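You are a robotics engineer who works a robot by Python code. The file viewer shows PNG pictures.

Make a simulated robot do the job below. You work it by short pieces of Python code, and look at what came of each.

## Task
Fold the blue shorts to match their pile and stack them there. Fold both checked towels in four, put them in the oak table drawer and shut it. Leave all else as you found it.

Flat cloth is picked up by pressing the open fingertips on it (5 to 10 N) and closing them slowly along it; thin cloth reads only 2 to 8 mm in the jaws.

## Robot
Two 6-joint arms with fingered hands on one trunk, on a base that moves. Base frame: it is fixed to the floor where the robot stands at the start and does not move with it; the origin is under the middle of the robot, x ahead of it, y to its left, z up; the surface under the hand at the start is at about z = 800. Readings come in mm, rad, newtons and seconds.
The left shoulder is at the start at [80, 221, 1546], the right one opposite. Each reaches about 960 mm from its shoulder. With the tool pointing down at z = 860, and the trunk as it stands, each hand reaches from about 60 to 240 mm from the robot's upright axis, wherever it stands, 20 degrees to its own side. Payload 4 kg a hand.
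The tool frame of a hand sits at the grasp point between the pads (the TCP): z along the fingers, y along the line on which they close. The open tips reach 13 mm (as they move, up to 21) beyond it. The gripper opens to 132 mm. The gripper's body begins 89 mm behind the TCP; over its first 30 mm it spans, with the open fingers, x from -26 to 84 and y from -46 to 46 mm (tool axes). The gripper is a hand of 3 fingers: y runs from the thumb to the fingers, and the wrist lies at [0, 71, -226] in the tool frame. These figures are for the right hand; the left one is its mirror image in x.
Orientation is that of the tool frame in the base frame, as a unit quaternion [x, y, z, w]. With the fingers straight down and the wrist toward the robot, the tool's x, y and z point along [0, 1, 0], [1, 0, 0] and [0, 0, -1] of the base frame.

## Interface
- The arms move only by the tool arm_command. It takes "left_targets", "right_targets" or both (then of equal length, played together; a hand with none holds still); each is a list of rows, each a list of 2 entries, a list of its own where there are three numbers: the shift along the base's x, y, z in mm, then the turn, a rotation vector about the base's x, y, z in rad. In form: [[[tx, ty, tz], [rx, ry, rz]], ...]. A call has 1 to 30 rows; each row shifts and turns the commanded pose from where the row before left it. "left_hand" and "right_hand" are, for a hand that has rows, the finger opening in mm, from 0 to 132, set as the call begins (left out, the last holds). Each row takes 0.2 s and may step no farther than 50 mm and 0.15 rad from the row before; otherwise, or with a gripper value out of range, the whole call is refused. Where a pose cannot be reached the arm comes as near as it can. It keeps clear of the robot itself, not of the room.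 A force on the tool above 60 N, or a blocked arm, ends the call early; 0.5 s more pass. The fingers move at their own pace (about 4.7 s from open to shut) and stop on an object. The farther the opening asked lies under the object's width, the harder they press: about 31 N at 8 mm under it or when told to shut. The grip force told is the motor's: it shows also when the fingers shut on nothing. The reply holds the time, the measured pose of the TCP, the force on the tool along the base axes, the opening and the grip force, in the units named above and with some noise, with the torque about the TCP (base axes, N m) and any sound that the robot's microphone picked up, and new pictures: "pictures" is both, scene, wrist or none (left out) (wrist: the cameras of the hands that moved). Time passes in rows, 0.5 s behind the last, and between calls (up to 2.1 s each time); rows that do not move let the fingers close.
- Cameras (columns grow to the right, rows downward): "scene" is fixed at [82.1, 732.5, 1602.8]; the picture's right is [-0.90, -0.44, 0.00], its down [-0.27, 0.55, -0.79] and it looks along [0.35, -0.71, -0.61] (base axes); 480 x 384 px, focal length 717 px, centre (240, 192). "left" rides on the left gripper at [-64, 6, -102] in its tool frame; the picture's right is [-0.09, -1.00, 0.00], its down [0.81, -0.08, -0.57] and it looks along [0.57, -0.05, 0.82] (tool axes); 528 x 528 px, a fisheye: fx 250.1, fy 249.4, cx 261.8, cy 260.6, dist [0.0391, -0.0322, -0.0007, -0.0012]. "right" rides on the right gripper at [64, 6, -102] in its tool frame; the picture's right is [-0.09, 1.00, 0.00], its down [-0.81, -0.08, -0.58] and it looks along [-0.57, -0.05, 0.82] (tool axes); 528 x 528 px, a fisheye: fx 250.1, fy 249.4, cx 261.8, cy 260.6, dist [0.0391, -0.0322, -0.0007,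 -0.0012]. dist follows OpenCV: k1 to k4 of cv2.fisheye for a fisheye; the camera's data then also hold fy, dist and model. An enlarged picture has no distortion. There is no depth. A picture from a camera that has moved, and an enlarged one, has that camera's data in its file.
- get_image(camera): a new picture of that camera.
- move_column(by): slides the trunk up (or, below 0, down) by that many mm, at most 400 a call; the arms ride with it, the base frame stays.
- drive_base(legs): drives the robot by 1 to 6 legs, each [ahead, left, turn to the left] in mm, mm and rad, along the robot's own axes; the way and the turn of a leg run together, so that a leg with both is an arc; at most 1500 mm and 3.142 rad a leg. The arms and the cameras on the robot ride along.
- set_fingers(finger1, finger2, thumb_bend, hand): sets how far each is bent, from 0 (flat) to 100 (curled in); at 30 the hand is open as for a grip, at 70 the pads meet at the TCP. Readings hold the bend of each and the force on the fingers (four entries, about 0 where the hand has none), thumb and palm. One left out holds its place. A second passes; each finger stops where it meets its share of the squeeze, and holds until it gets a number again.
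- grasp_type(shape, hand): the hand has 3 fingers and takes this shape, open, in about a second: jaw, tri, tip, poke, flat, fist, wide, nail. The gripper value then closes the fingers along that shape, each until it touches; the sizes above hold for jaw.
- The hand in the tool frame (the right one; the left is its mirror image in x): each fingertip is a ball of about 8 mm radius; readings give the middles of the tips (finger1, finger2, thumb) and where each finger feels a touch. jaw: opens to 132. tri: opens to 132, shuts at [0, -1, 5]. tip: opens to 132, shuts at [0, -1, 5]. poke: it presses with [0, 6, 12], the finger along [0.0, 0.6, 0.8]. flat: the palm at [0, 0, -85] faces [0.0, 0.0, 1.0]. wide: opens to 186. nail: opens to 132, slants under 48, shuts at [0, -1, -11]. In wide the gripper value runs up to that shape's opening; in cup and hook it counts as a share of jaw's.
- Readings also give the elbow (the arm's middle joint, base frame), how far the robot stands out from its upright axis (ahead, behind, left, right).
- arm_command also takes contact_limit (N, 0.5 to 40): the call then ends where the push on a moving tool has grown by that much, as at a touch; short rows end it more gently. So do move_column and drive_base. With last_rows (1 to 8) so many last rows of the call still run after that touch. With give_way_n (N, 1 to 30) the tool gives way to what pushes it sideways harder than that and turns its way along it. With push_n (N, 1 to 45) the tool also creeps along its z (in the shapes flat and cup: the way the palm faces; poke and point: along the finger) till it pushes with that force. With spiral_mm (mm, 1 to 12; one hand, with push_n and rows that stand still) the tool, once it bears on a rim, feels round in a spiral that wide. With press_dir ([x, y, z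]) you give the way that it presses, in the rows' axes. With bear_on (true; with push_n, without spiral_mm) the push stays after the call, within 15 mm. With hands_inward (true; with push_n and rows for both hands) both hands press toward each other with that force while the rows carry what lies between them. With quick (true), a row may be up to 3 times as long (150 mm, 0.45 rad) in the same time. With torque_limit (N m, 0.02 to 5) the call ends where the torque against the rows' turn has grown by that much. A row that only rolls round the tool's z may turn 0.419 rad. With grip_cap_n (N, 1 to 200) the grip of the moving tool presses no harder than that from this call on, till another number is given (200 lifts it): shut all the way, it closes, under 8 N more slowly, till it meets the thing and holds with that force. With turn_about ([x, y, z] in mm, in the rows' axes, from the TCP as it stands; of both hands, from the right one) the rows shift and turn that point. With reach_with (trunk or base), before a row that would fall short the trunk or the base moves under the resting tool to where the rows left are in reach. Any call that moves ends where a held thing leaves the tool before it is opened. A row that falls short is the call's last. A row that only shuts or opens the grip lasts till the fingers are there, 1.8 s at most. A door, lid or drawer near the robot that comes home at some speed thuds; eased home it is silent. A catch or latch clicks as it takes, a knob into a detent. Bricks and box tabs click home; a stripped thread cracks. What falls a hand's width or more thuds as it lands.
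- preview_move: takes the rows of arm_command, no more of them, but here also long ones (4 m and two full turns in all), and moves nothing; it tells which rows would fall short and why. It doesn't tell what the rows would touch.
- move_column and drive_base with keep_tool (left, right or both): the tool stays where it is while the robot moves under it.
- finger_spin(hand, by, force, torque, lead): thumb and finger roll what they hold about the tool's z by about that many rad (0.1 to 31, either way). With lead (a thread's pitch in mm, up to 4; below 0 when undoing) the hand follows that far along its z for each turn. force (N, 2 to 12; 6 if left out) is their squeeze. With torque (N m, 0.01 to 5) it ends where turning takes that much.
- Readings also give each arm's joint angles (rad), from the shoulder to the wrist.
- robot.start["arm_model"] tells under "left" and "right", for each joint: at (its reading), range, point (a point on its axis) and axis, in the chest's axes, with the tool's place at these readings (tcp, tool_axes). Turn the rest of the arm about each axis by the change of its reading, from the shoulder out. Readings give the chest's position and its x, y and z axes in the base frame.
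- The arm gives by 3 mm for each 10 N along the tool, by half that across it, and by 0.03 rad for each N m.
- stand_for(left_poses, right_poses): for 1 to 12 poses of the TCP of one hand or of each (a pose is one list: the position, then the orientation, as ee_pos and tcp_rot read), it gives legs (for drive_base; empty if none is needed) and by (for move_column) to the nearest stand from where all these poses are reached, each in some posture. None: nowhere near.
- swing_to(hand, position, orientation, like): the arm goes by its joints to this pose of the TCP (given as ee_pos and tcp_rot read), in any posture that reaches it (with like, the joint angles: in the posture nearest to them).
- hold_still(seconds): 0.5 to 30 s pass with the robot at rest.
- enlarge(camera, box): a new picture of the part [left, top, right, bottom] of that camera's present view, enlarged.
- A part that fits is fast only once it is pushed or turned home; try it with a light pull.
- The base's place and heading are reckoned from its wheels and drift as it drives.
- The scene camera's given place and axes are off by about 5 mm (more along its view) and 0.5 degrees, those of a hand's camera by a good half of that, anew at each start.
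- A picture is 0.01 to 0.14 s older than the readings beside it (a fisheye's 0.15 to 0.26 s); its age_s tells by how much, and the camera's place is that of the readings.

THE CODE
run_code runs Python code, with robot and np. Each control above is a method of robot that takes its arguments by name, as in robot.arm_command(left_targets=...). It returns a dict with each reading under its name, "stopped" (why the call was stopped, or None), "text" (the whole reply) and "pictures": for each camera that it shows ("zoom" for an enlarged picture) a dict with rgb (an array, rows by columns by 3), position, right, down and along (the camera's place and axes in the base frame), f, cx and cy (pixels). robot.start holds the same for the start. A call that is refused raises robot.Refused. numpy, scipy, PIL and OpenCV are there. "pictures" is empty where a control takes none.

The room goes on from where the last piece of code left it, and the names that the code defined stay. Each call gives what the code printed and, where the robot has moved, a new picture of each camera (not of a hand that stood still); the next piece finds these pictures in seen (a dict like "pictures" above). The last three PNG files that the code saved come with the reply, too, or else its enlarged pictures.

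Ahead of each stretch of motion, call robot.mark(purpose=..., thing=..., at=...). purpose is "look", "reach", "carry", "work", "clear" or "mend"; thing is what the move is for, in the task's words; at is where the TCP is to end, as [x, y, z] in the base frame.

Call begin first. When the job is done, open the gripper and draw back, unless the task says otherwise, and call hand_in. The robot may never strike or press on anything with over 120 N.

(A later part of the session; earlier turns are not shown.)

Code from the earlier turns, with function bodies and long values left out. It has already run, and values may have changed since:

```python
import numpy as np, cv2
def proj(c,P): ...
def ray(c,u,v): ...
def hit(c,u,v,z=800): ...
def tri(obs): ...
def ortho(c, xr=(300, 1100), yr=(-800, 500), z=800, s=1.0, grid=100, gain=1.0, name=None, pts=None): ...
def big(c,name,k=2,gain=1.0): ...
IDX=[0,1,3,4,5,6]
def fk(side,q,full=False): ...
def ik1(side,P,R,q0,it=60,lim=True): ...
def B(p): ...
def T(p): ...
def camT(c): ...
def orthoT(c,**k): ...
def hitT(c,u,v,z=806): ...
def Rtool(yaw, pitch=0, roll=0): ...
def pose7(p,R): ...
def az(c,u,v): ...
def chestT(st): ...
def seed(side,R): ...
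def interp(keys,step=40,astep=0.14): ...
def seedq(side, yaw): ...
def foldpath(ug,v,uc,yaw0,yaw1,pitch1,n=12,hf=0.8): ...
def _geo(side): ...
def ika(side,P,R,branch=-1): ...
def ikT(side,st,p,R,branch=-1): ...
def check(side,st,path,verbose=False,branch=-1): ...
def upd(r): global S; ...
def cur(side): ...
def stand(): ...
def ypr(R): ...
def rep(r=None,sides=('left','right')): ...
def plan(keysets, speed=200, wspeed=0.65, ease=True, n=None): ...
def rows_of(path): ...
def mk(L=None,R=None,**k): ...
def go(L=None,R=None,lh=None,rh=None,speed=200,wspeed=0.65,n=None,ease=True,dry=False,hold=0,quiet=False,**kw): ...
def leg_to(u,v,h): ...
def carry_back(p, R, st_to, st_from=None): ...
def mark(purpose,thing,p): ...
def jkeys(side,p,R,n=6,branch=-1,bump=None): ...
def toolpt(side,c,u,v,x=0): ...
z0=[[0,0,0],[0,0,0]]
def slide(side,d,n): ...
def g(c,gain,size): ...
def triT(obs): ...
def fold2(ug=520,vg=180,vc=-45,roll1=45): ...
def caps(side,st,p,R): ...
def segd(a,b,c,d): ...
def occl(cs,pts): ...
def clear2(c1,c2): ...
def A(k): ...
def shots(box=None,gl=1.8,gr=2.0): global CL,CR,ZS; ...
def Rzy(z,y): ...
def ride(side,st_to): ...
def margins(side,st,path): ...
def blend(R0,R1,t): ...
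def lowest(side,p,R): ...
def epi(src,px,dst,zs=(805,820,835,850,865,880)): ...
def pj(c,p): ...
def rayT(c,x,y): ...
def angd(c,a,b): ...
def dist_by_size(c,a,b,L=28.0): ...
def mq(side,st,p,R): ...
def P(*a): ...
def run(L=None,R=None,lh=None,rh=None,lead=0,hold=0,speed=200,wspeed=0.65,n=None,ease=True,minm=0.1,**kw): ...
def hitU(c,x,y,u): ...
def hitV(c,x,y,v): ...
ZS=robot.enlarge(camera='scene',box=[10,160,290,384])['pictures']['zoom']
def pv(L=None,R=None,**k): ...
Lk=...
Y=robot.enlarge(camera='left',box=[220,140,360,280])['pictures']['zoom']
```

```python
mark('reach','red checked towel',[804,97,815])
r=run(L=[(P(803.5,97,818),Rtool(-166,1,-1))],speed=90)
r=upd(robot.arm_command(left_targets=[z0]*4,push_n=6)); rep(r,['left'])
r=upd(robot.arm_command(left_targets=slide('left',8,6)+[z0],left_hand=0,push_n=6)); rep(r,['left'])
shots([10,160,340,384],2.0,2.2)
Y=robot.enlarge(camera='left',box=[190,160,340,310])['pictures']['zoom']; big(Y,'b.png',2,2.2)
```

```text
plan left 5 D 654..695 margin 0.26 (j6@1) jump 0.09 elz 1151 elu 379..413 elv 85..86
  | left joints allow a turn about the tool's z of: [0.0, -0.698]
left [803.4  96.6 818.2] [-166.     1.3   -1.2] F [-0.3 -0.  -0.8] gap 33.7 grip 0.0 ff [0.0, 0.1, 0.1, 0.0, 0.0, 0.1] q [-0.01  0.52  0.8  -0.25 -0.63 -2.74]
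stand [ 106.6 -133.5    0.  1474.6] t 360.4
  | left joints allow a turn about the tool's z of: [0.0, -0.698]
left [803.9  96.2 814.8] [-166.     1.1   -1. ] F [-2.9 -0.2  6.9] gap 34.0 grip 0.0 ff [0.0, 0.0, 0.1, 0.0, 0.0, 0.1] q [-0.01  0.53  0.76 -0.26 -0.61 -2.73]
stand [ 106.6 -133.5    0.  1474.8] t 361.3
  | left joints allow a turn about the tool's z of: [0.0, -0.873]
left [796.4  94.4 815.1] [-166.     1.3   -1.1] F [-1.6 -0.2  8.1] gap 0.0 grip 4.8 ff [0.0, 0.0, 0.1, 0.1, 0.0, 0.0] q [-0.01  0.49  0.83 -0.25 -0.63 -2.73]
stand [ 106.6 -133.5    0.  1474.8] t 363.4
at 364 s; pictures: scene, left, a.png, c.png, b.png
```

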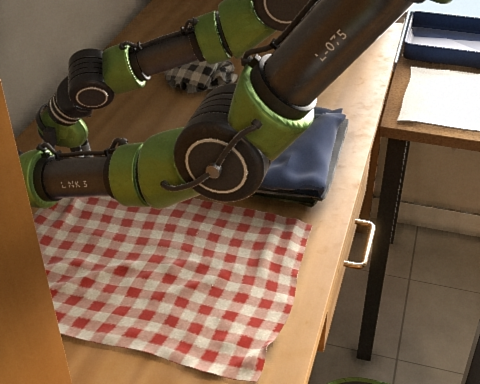

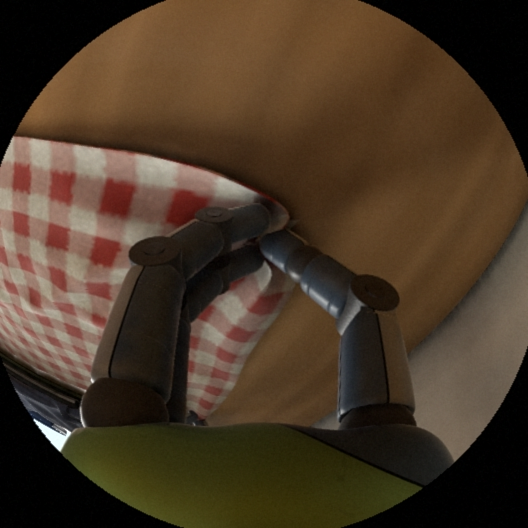

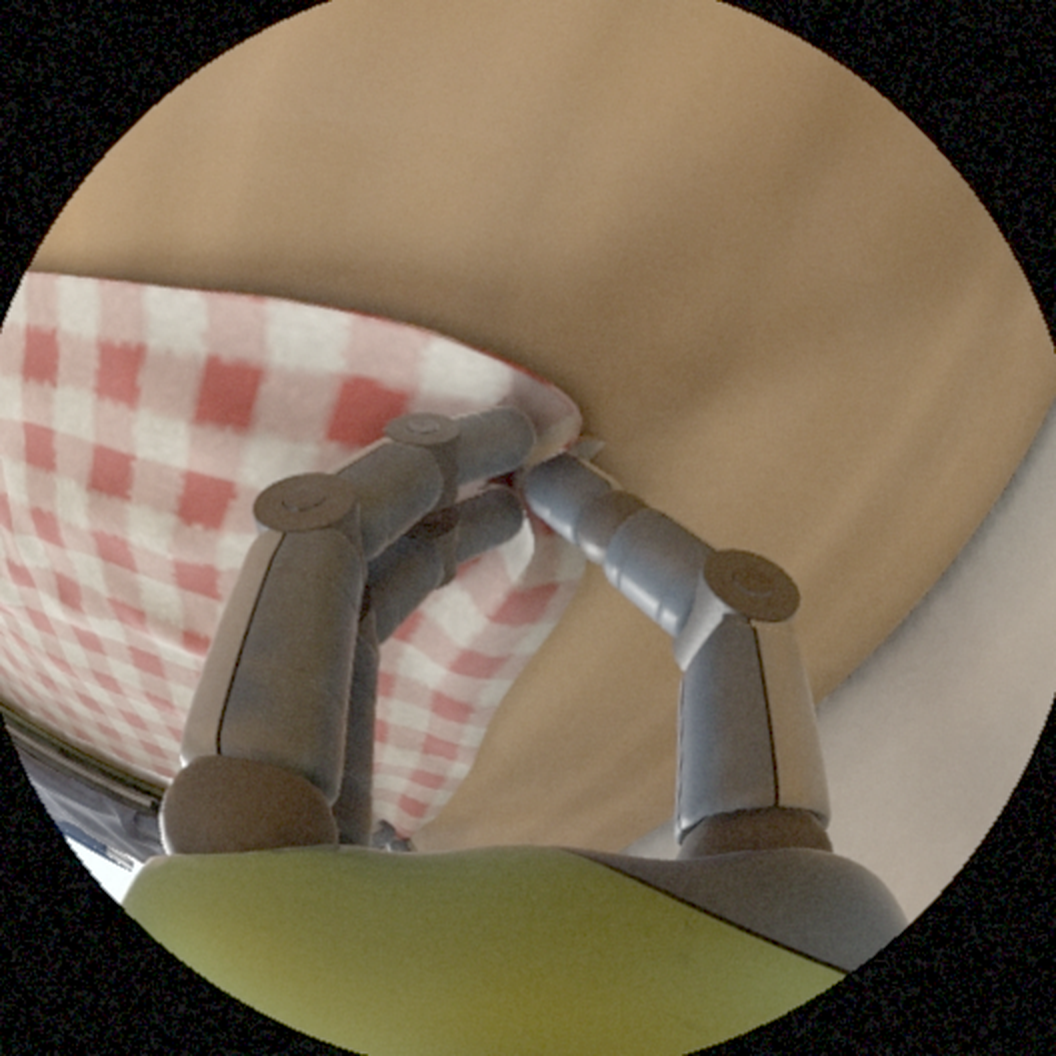

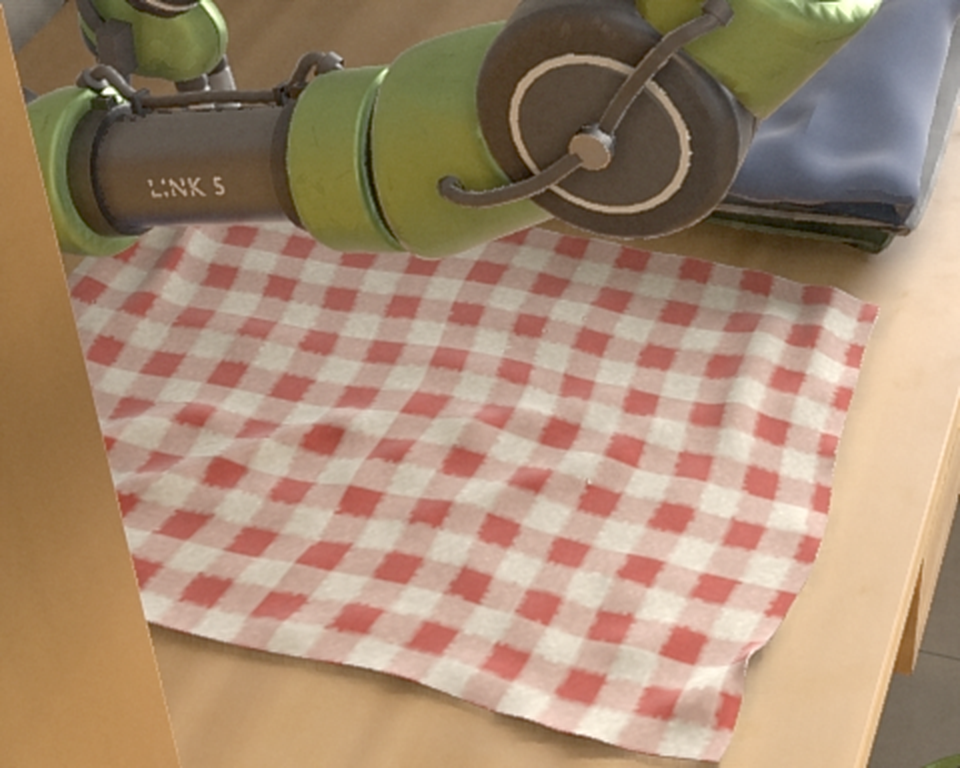

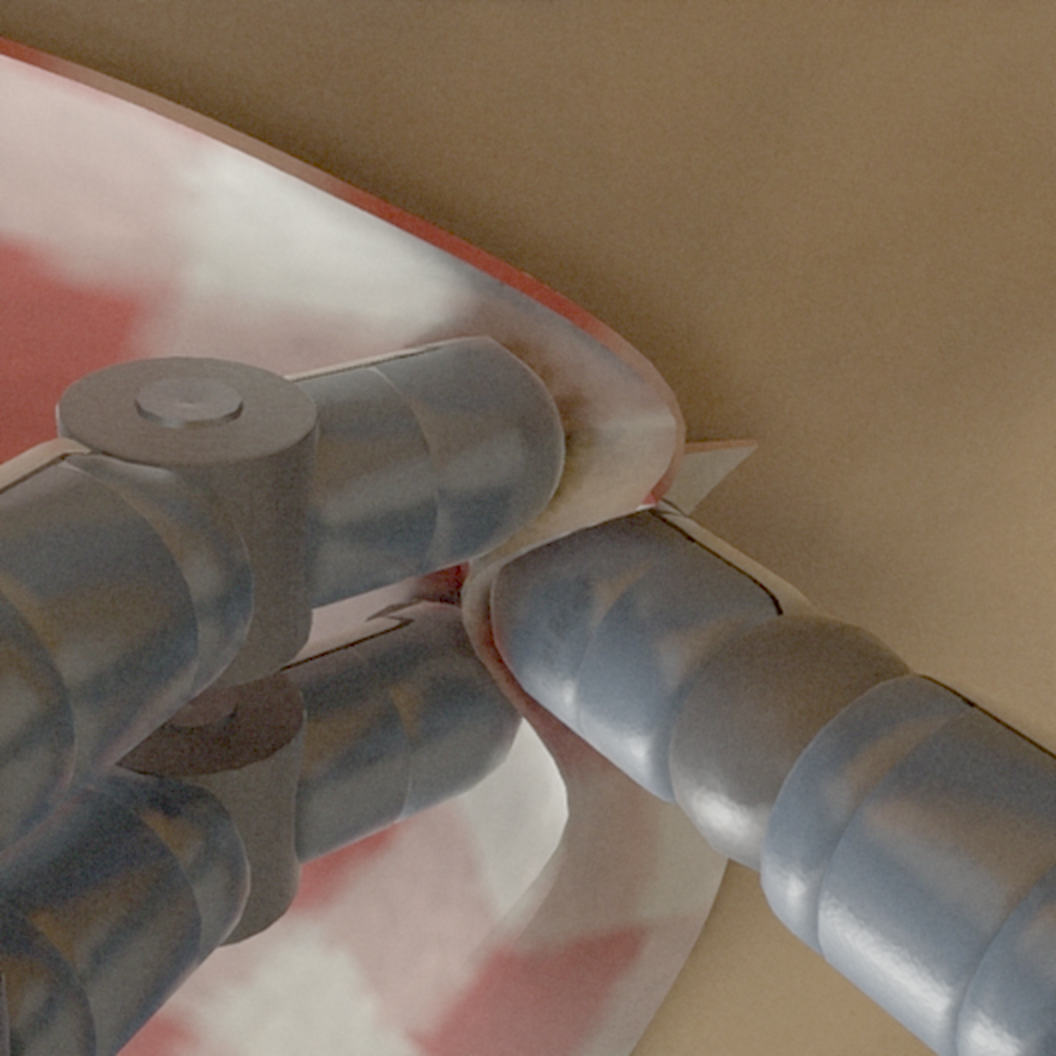

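```python
b2=hitT(ZS,879/2,306/2,803)+P(2,9,0); b1=hitT(ZS,720/2,762/2,803)+P(2,9,0); print(b1,b2)
l0=cur('left'); r0=cur('right')
RLe=Rtool(-152,14,-6); RRe=Rtool(168,16,6)
arc=[(785,845,.05),(745,915,.2),(670,965,.42),(580,975,.62),(490,935,.82),(432,875,.95),(412,842,1.)]
Lk=[(P(u-4*(1-t),94+2*t,z),blend(l0[1],RLe,t)) for u,z,t in arc]
Rk=[(P(u+4*(1-t),-202-2*t,z),blend(r0[1],RRe,t)) for u,z,t in arc]
print(pv(L=Lk,R=Rk,speed=150)); pa=mk(L=Lk,R=Rk,speed=150)
for s in pa: print(check(s,stand(),pa[s]),margins(s,stand(),pa[s]))
print(np.round([ikT('left',stand(),*a)[0][IDX] for a in pa['left']],2))
```

```text
[359.24022002 120.76193948 803.        ] [ 358.18522317 -224.88598217  803.        ]
['every row is in reach']
D 383..691 margin 0.23 (j6@4) jump 0.20 elz 1098 elu -27..403 elv 84..89 (np.float64(0.2272524561307776), np.float64(0.19561838737240422), np.float64(0.5385797320141706))
D 410..712 margin 0.36 (j6@4) jump 0.25 elz 1098 elu 87..437 elv -485..-283 (np.float64(0.35854756747079675), np.float64(0.24835613175908167), np.float64(0.5251855036733599))
[[-0.01  0.51  0.79 -0.26 -0.61 -2.72]
 [-0.01  0.46  0.91 -0.24 -0.68 -2.74]
 [-0.01  0.39  1.1  -0.22 -0.79 -2.76]
 [-0.01  0.33  1.27 -0.2  -0.88 -2.77]
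 [-0.01  0.28  1.41 -0.2  -0.96 -2.77]
 [-0.01  0.22  1.54 -0.19 -1.03 -2.77]
 [-0.01  0.16  1.68 -0.19 -1.09 -2.76]
 [-0.01  0.09  1.8  -0.2  -1.14 -2.75]
 [-0.01  0.02  1.9  -0.2  -1.16 -2.73]
 [-0.01 -0.06  2.   -0.21 -1.17 -2.72]
 [-0.01 -0.14  2.09 -0.21 -1.16 -2.7 ]
 [-0.01 -0.22  2.16 -0.22 -1.14 -2.67]
 [-0.01 -0.31  2.21 -0.23 -1.1  -2.64]
 [-0.01 -0.4   2.23 -0.25 -1.02 -2.6 ]
 [-0.01 -0.49  2.24 -0.28 -0.94 -2.55]
 [-0.01 -0.56  2.22 -0.31 -0.85 -2.5 ]
 [-0.01 -0.62  2.19 -0.34 -0.76 -2.44]
 [-0.01 -0.66  2.14 -0.4  -0.67 -2.36]
 [-0.02 -0.69  2.08 -0.46 -0.58 -2.27]
 [-0.02 -0.7   2.04 -0.51 -0.54 -2.22]]
at 364 s; pictures: scene
```

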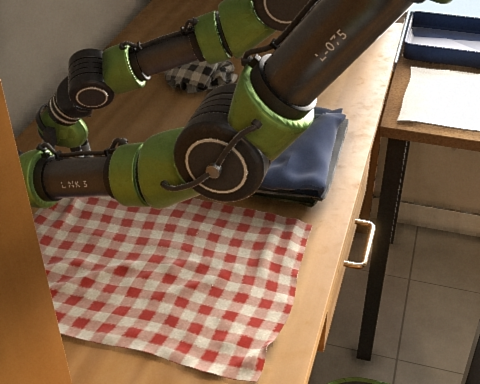

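```python
mark('work','red checked towel',[412,-204,842])
r=run(L=Lk,R=Rk,speed=150)
shots([110,160,390,384],2.0,2.2)
```

```text
plan left 19 D 383..691 margin 0.23 (j6@4) jump 0.20 elz 1098 elu -27..403 elv 84..89
plan right 19 D 410..712 margin 0.36 (j6@4) jump 0.25 elz 1098 elu 87..437 elv -485..-283
  | left joints allow a turn about the tool's z of: [0.0, -2.443]
  | right joints allow a turn about the tool's z of: [5.061, -0.698]
left [410.7  96.1 837.1] [-150.4   13.6   -6.1] F [-0.2 -1.8  0.2] gap 0.0 grip 30.7 ff [0.1, 0.0, 0.0, 0.1, 0.0, 0.0] q [-0.01 -0.7   2.03 -0.5  -0.53 -2.23]
right [ 410.4 -203.8  841.2] [165.9  16.1   6. ] F [-0.   0.4  1.4] gap 0.0 grip 31.2 ff [0.1, 0.0, 0.0, 0.0, 0.0, 0.0] q [-1.   -0.53  1.94 -0.96 -1.1  -1.51]
stand [ 106.6 -133.5    0.  1474.7] t 368.9
at 369 s; pictures: scene, right, left, a.png, b.png, c.png
```

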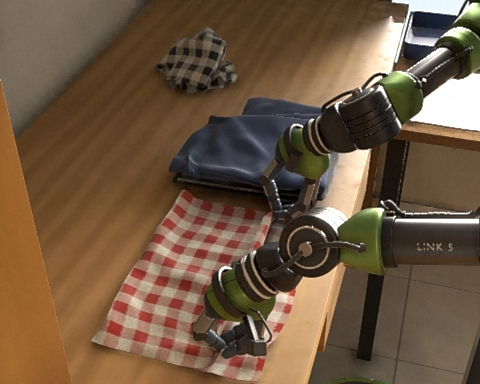

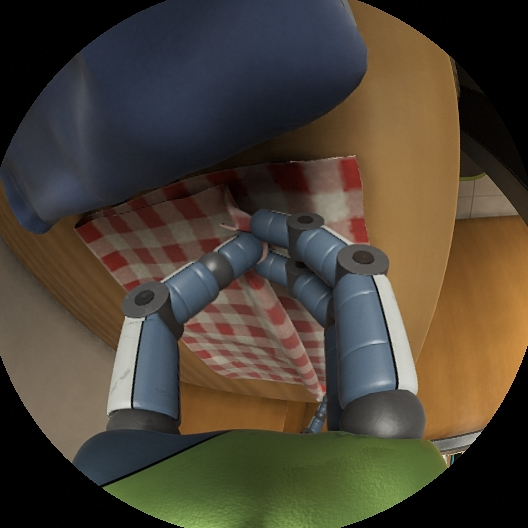

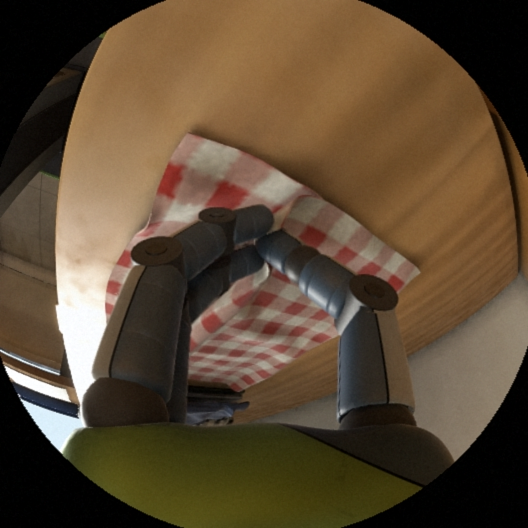

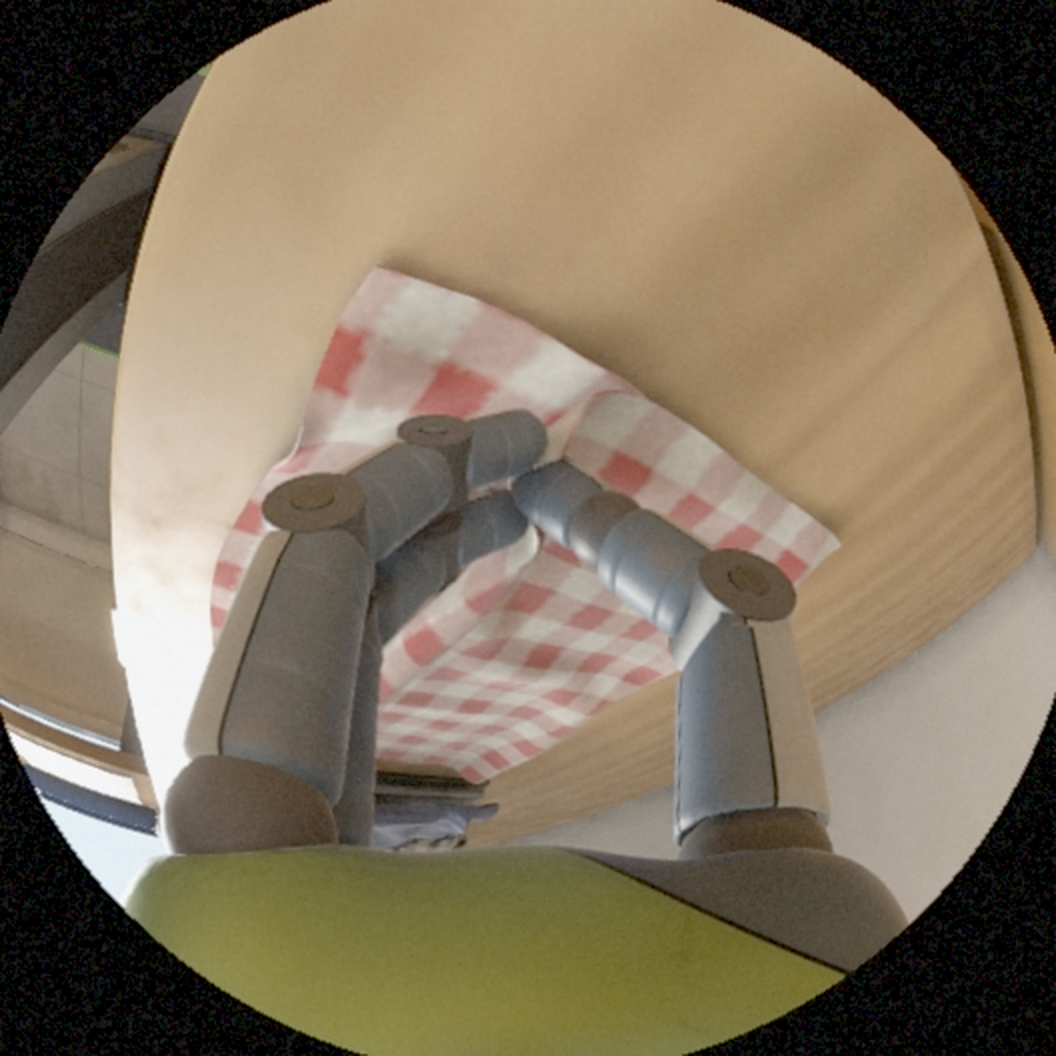

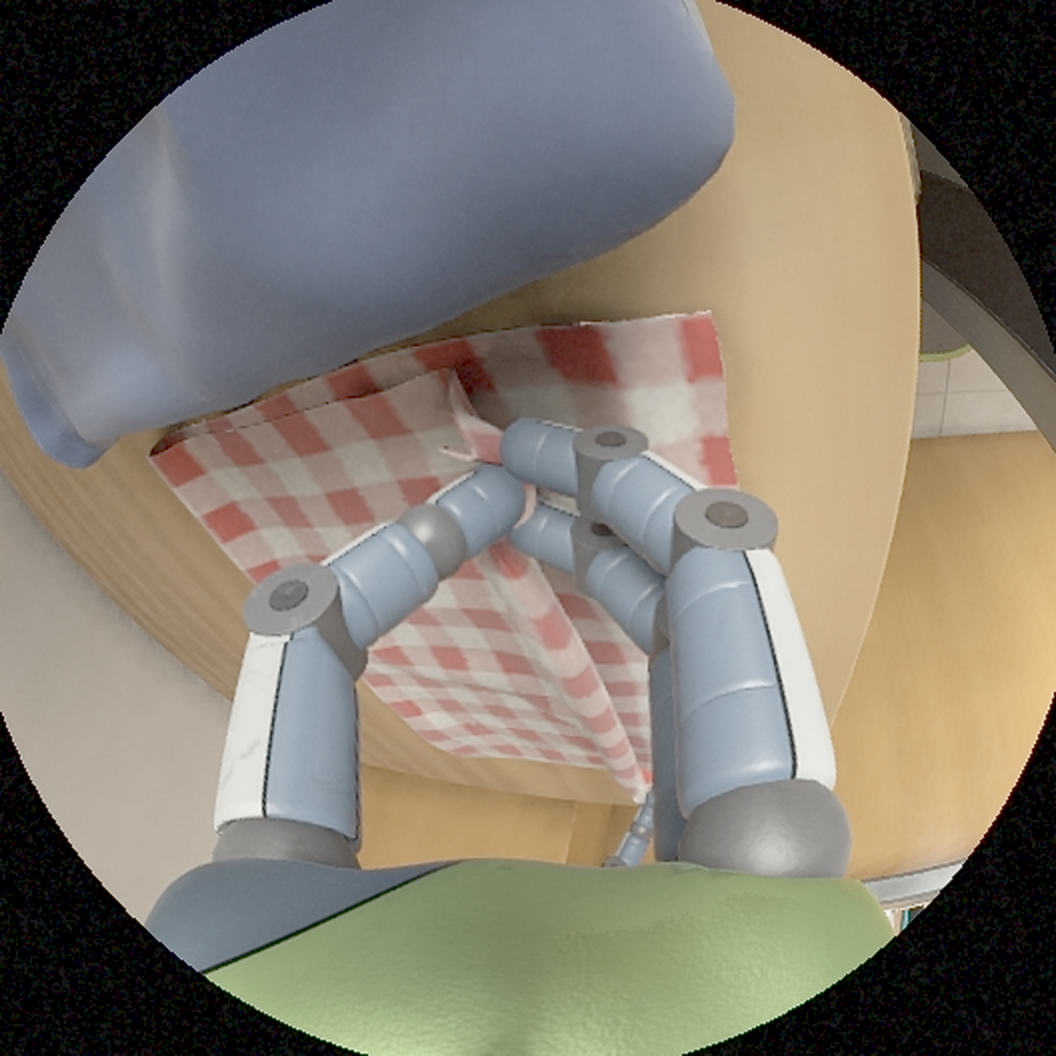

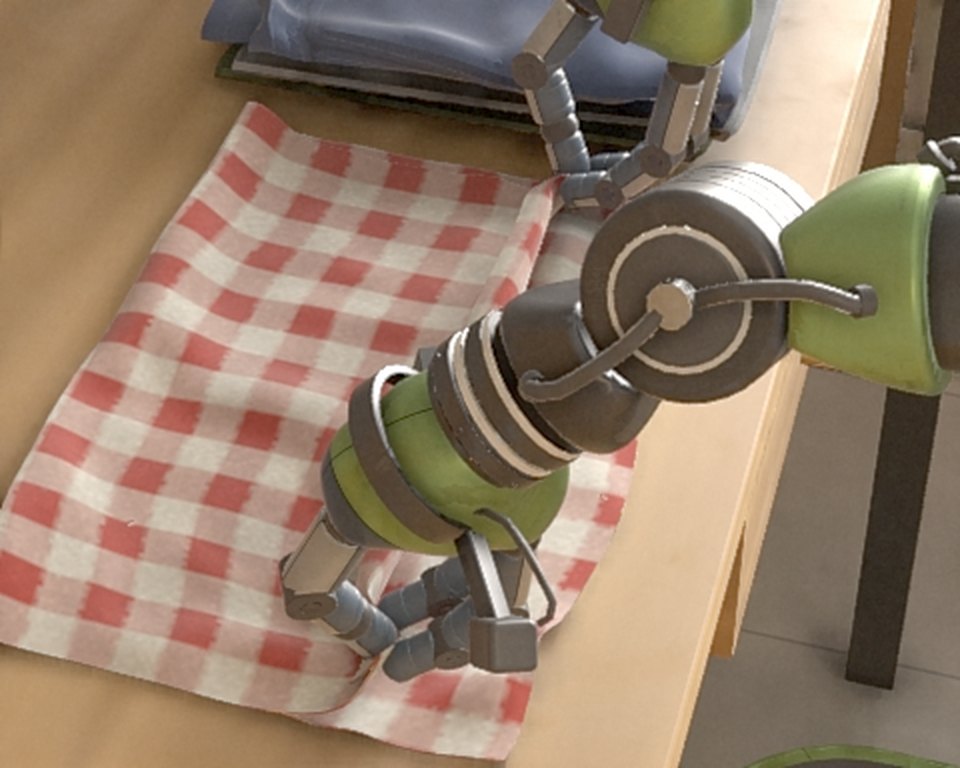

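```python
for n,px in [('b2',(711,312)),('l1',(575,352)),('l2',(445,358)),('l3',(352,380)),('l4',(280,405))]: print(n,np.round(hitT(CR,px[0]/2,px[1]/2,803),1))
for n,px in [('t10',(367,420)),('t9',(292,440)),('t8',(233,452)),('t7',(175,470))]: print(n,np.round(hitT(CR,px[0]/2,px[1]/2,809),1))
for n,px in [('b1',(375,267)),('l1',(455,395)),('t10',(627,470)),('t9',(693,508)),('t7',(790,567)),('fold',(840,545))]: print(n,np.round(hitT(CL,px[0]/2,px[1]/2,806),1))
orthoT(ZS,xr=(300,700),yr=(-300,200),z=808,s=2,name='b.png',gain=1.6,grid=50)
```

```text
b2 [ 361.1 -226.   803. ]
l1 [ 398.6 -221.2  803. ]
l2 [ 436.2 -228.2  803. ]
l3 [ 471.5 -229.8  803. ]
l4 [ 508.5 -229.5  803. ]
t10 [ 469.3 -217.1  809. ]
t9 [ 506.7 -217.   809. ]
t8 [ 543.7 -219.3  809. ]
t7 [ 596.7 -219.9  809. ]
b1 [357.5 120.4 806. ]
l1 [392.3  97.9 806. ]
t10 [455.2 100.5 806. ]
t9 [492.4  99.4 806. ]
t7 [578.5  96.6 806. ]
fold [593.7 121.8 806. ]
at 369 s; pictures: b.png
```

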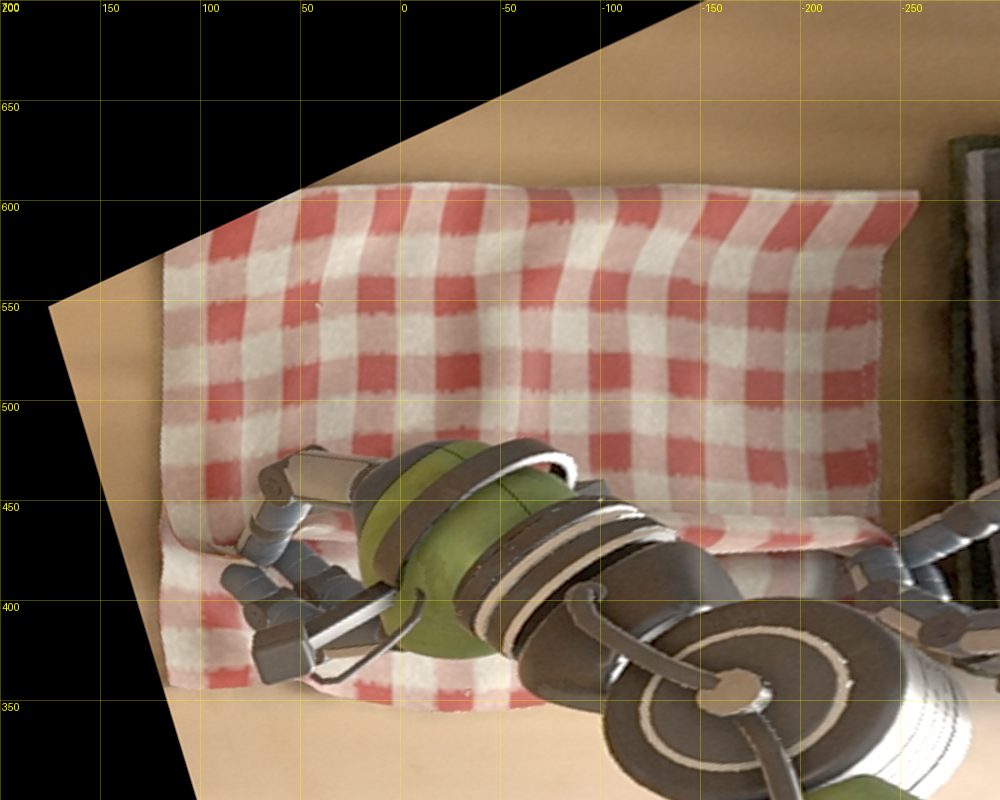

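```python
mark('work','red checked towel',[399,-208,830])
print(lowest('left',P(408,97,829),RLe),lowest('right',P(399,-208,830),RRe))
r=run(L=[(P(408,97,829),RLe)],R=[(P(399,-208,831),RRe)],speed=60)
mark('clear','red checked towel',[325,-208,860])
Lk=[(P(388,98,827),Rtool(-151,8,-5)),(P(356,99,824),Rtool(-150,2,-4)),(P(328,100,828),Rtool(-148,-2,-3)),(P(322,100,866),Rtool(-146,-2,-3))]
Rk=[(P(382,-208,828),Rtool(167,9,5)),(P(354,-208,824),Rtool(166,2,4)),(P(328,-208,828),Rtool(165,-2,3)),(P(322,-208,866),Rtool(163,-2,3))]
print(pv(L=Lk,R=Rk,speed=90)); pa=mk(L=Lk,R=Rk,speed=90)
for s in pa: print(check(s,stand(),pa[s]))
```

```text
811.939834119103 814.0688063675542
plan left 2 D 444..452 margin 0.45 (j2@2) jump 0.02 elz 1162 elu -26..-25 elv 87..88
plan right 2 D 469..475 margin 0.60 (j2@2) jump 0.03 elz 1132 elu 97..100 elv -495..-486
  | left joints allow a turn about the tool's z of: [0.0, -3.665]
  | right joints allow a turn about the tool's z of: [5.061, -0.698]
left [408.9  96.6 829.3] [-150.6   14.    -6. ] F [-0.5 -2.8 -0.5] gap 0.0 grip 31.3 ff [0.0, 0.0, 0.1, 0.1, 0.1, 0.0] q [-0.01 -0.7   2.   -0.52 -0.49 -2.2 ]
right [ 398.4 -207.9  830.7] [165.9  16.1   6. ] F [-0.3  2.6  1. ] gap 0.0 grip 31.2 ff [0.1, 0.0, 0.1, 0.0, 0.0, 0.1] q [-1.05 -0.55  1.92 -0.98 -1.11 -1.44]
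stand [ 106.6 -133.5    0.  1474.7] t 369.8
['every row is in reach']
D 389..452 margin 0.34 (j2@8) jump 0.09 elz 1162 elu -55..-25 elv 87..124
D 418..475 margin 0.45 (j3@8) jump 0.11 elz 1133 elu 98..110 elv -506..-489
at 370 s; pictures: scene, right, left
```

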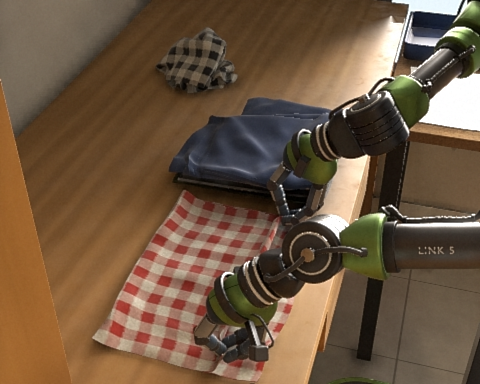

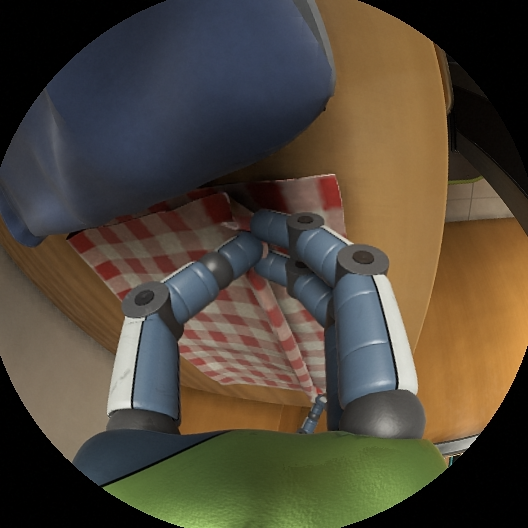

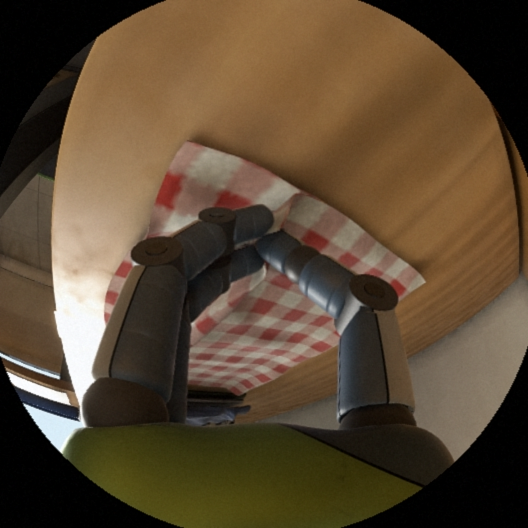

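```python
r=run(L=Lk,R=Rk,lh=28,rh=28,lead=4,speed=90)
shots([70,160,350,384],2.0,2.2)
```

```text
plan left 8 D 389..452 margin 0.34 (j2@8) jump 0.09 elz 1162 elu -55..-25 elv 87..124
plan right 8 D 418..475 margin 0.45 (j3@8) jump 0.11 elz 1133 elu 98..110 elv -506..-489
  | left joints allow a turn about the tool's z of: [0.175, -1.396]
  | right joints allow a turn about the tool's z of: [0.873, -0.873]
left [321.3 100.1 865.9] [-145.6   -1.6   -2.9] F [-0.5  0.8 -1.1] gap 26.9 grip 0.0 ff [0.0, 0.0, 0.1, 0.0, 0.1, 0.0] q [-0.17 -0.82  2.22 -0.52 -0.96 -2.15]
right [ 321.5 -208.6  866.3] [163.2  -1.9   3.1] F [-1.  -0.7  0.7] gap 28.9 grip 0.0 ff [0.0, 0.0, 0.0, 0.0, 0.1, 0.0] q [-1.14 -0.57  2.12 -0.64 -1.44 -1.65]
stand [ 106.6 -133.5    0.  1474.7] t 373.6
at 374 s; pictures: scene, right, left, a.png, b.png, c.png
```

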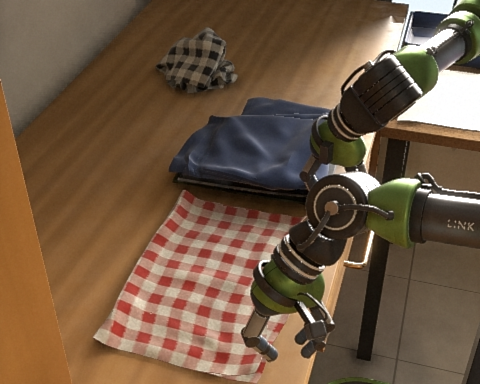

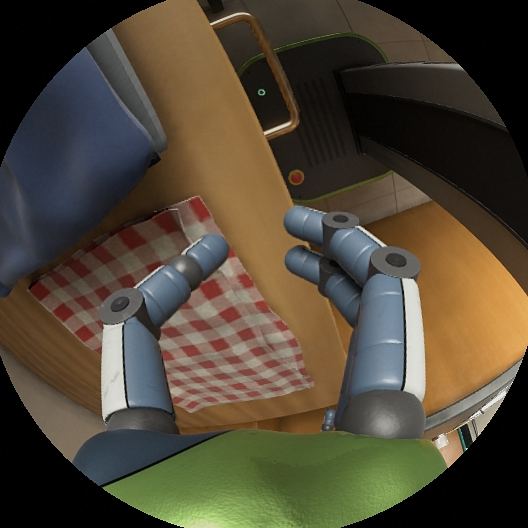

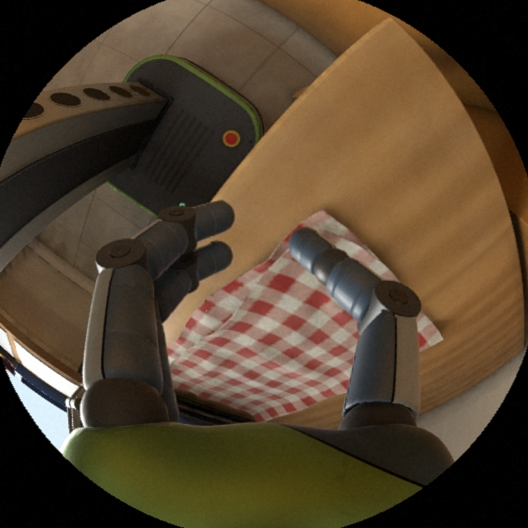

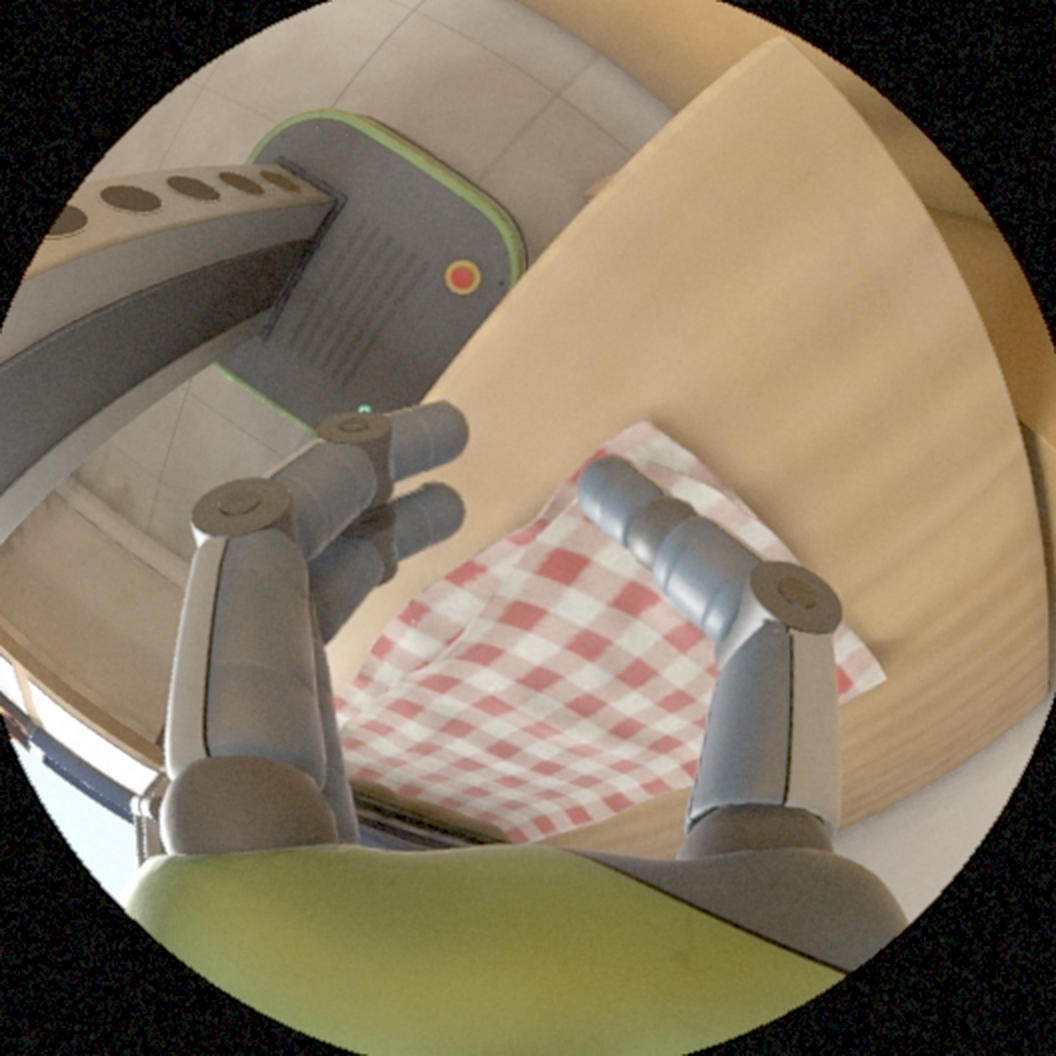

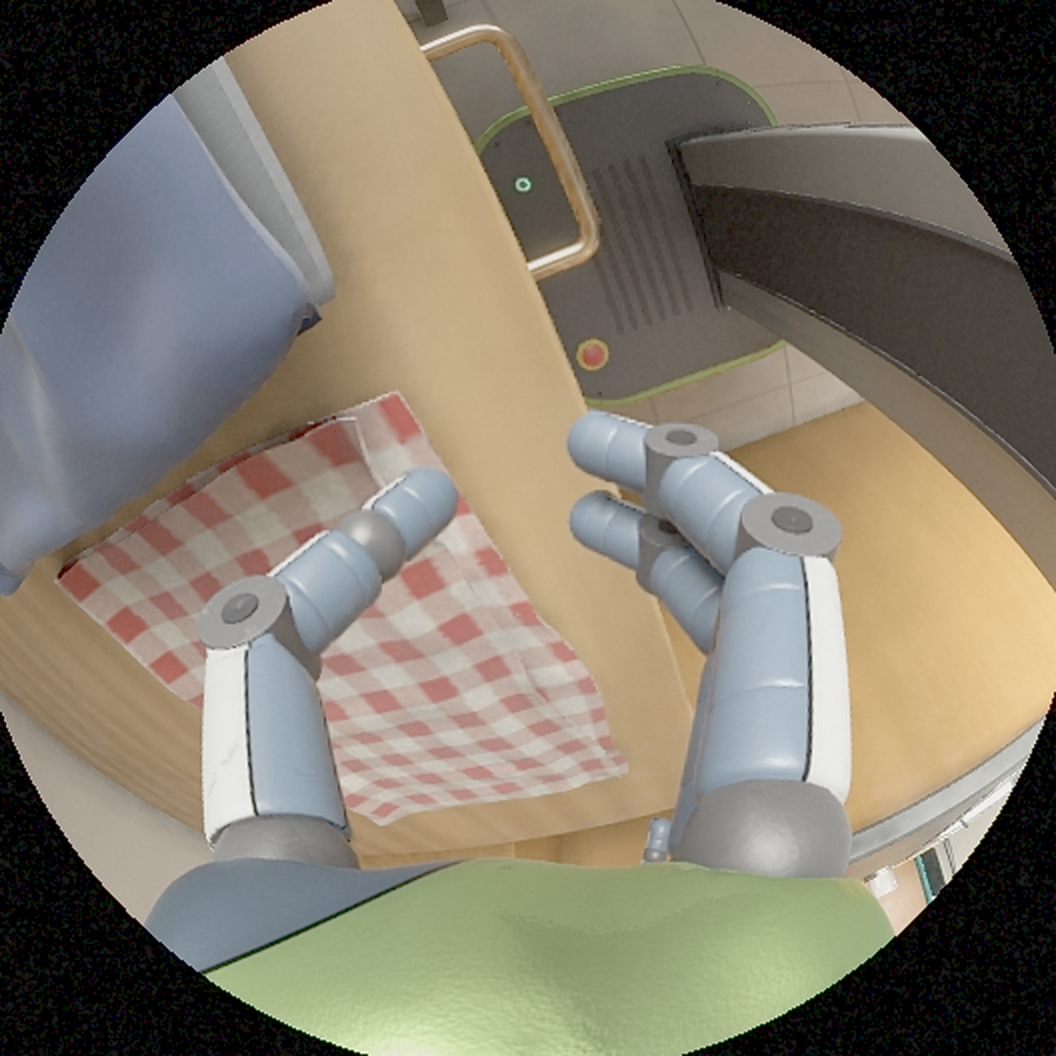

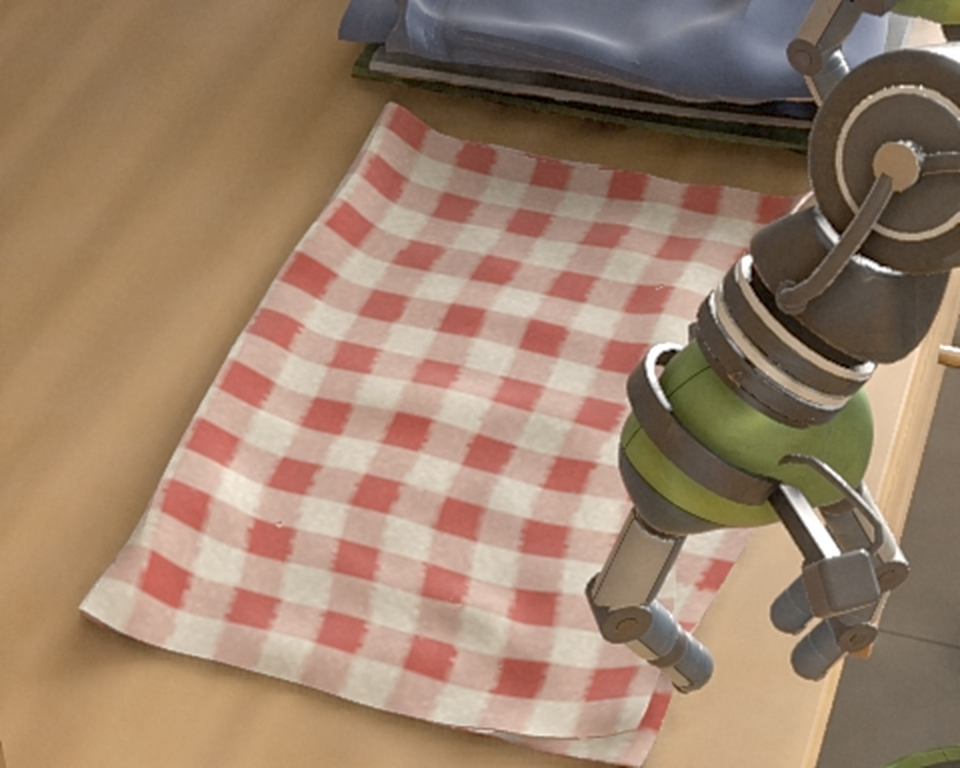

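```python
Z1=robot.enlarge(camera='left',box=[150,200,340,390])['pictures']['zoom']; big(Z1,'a.png',2,1.8)
Z2=robot.enlarge(camera='right',box=[140,180,350,400])['pictures']['zoom']; big(Z2,'b.png',2,1.8)
orthoT(CR,xr=(300,650),yr=(-280,170),z=805,s=2.2,name='c.png',gain=1.9,grid=50)
```

```text
at 374 s; pictures: a.png, b.png, c.png
```

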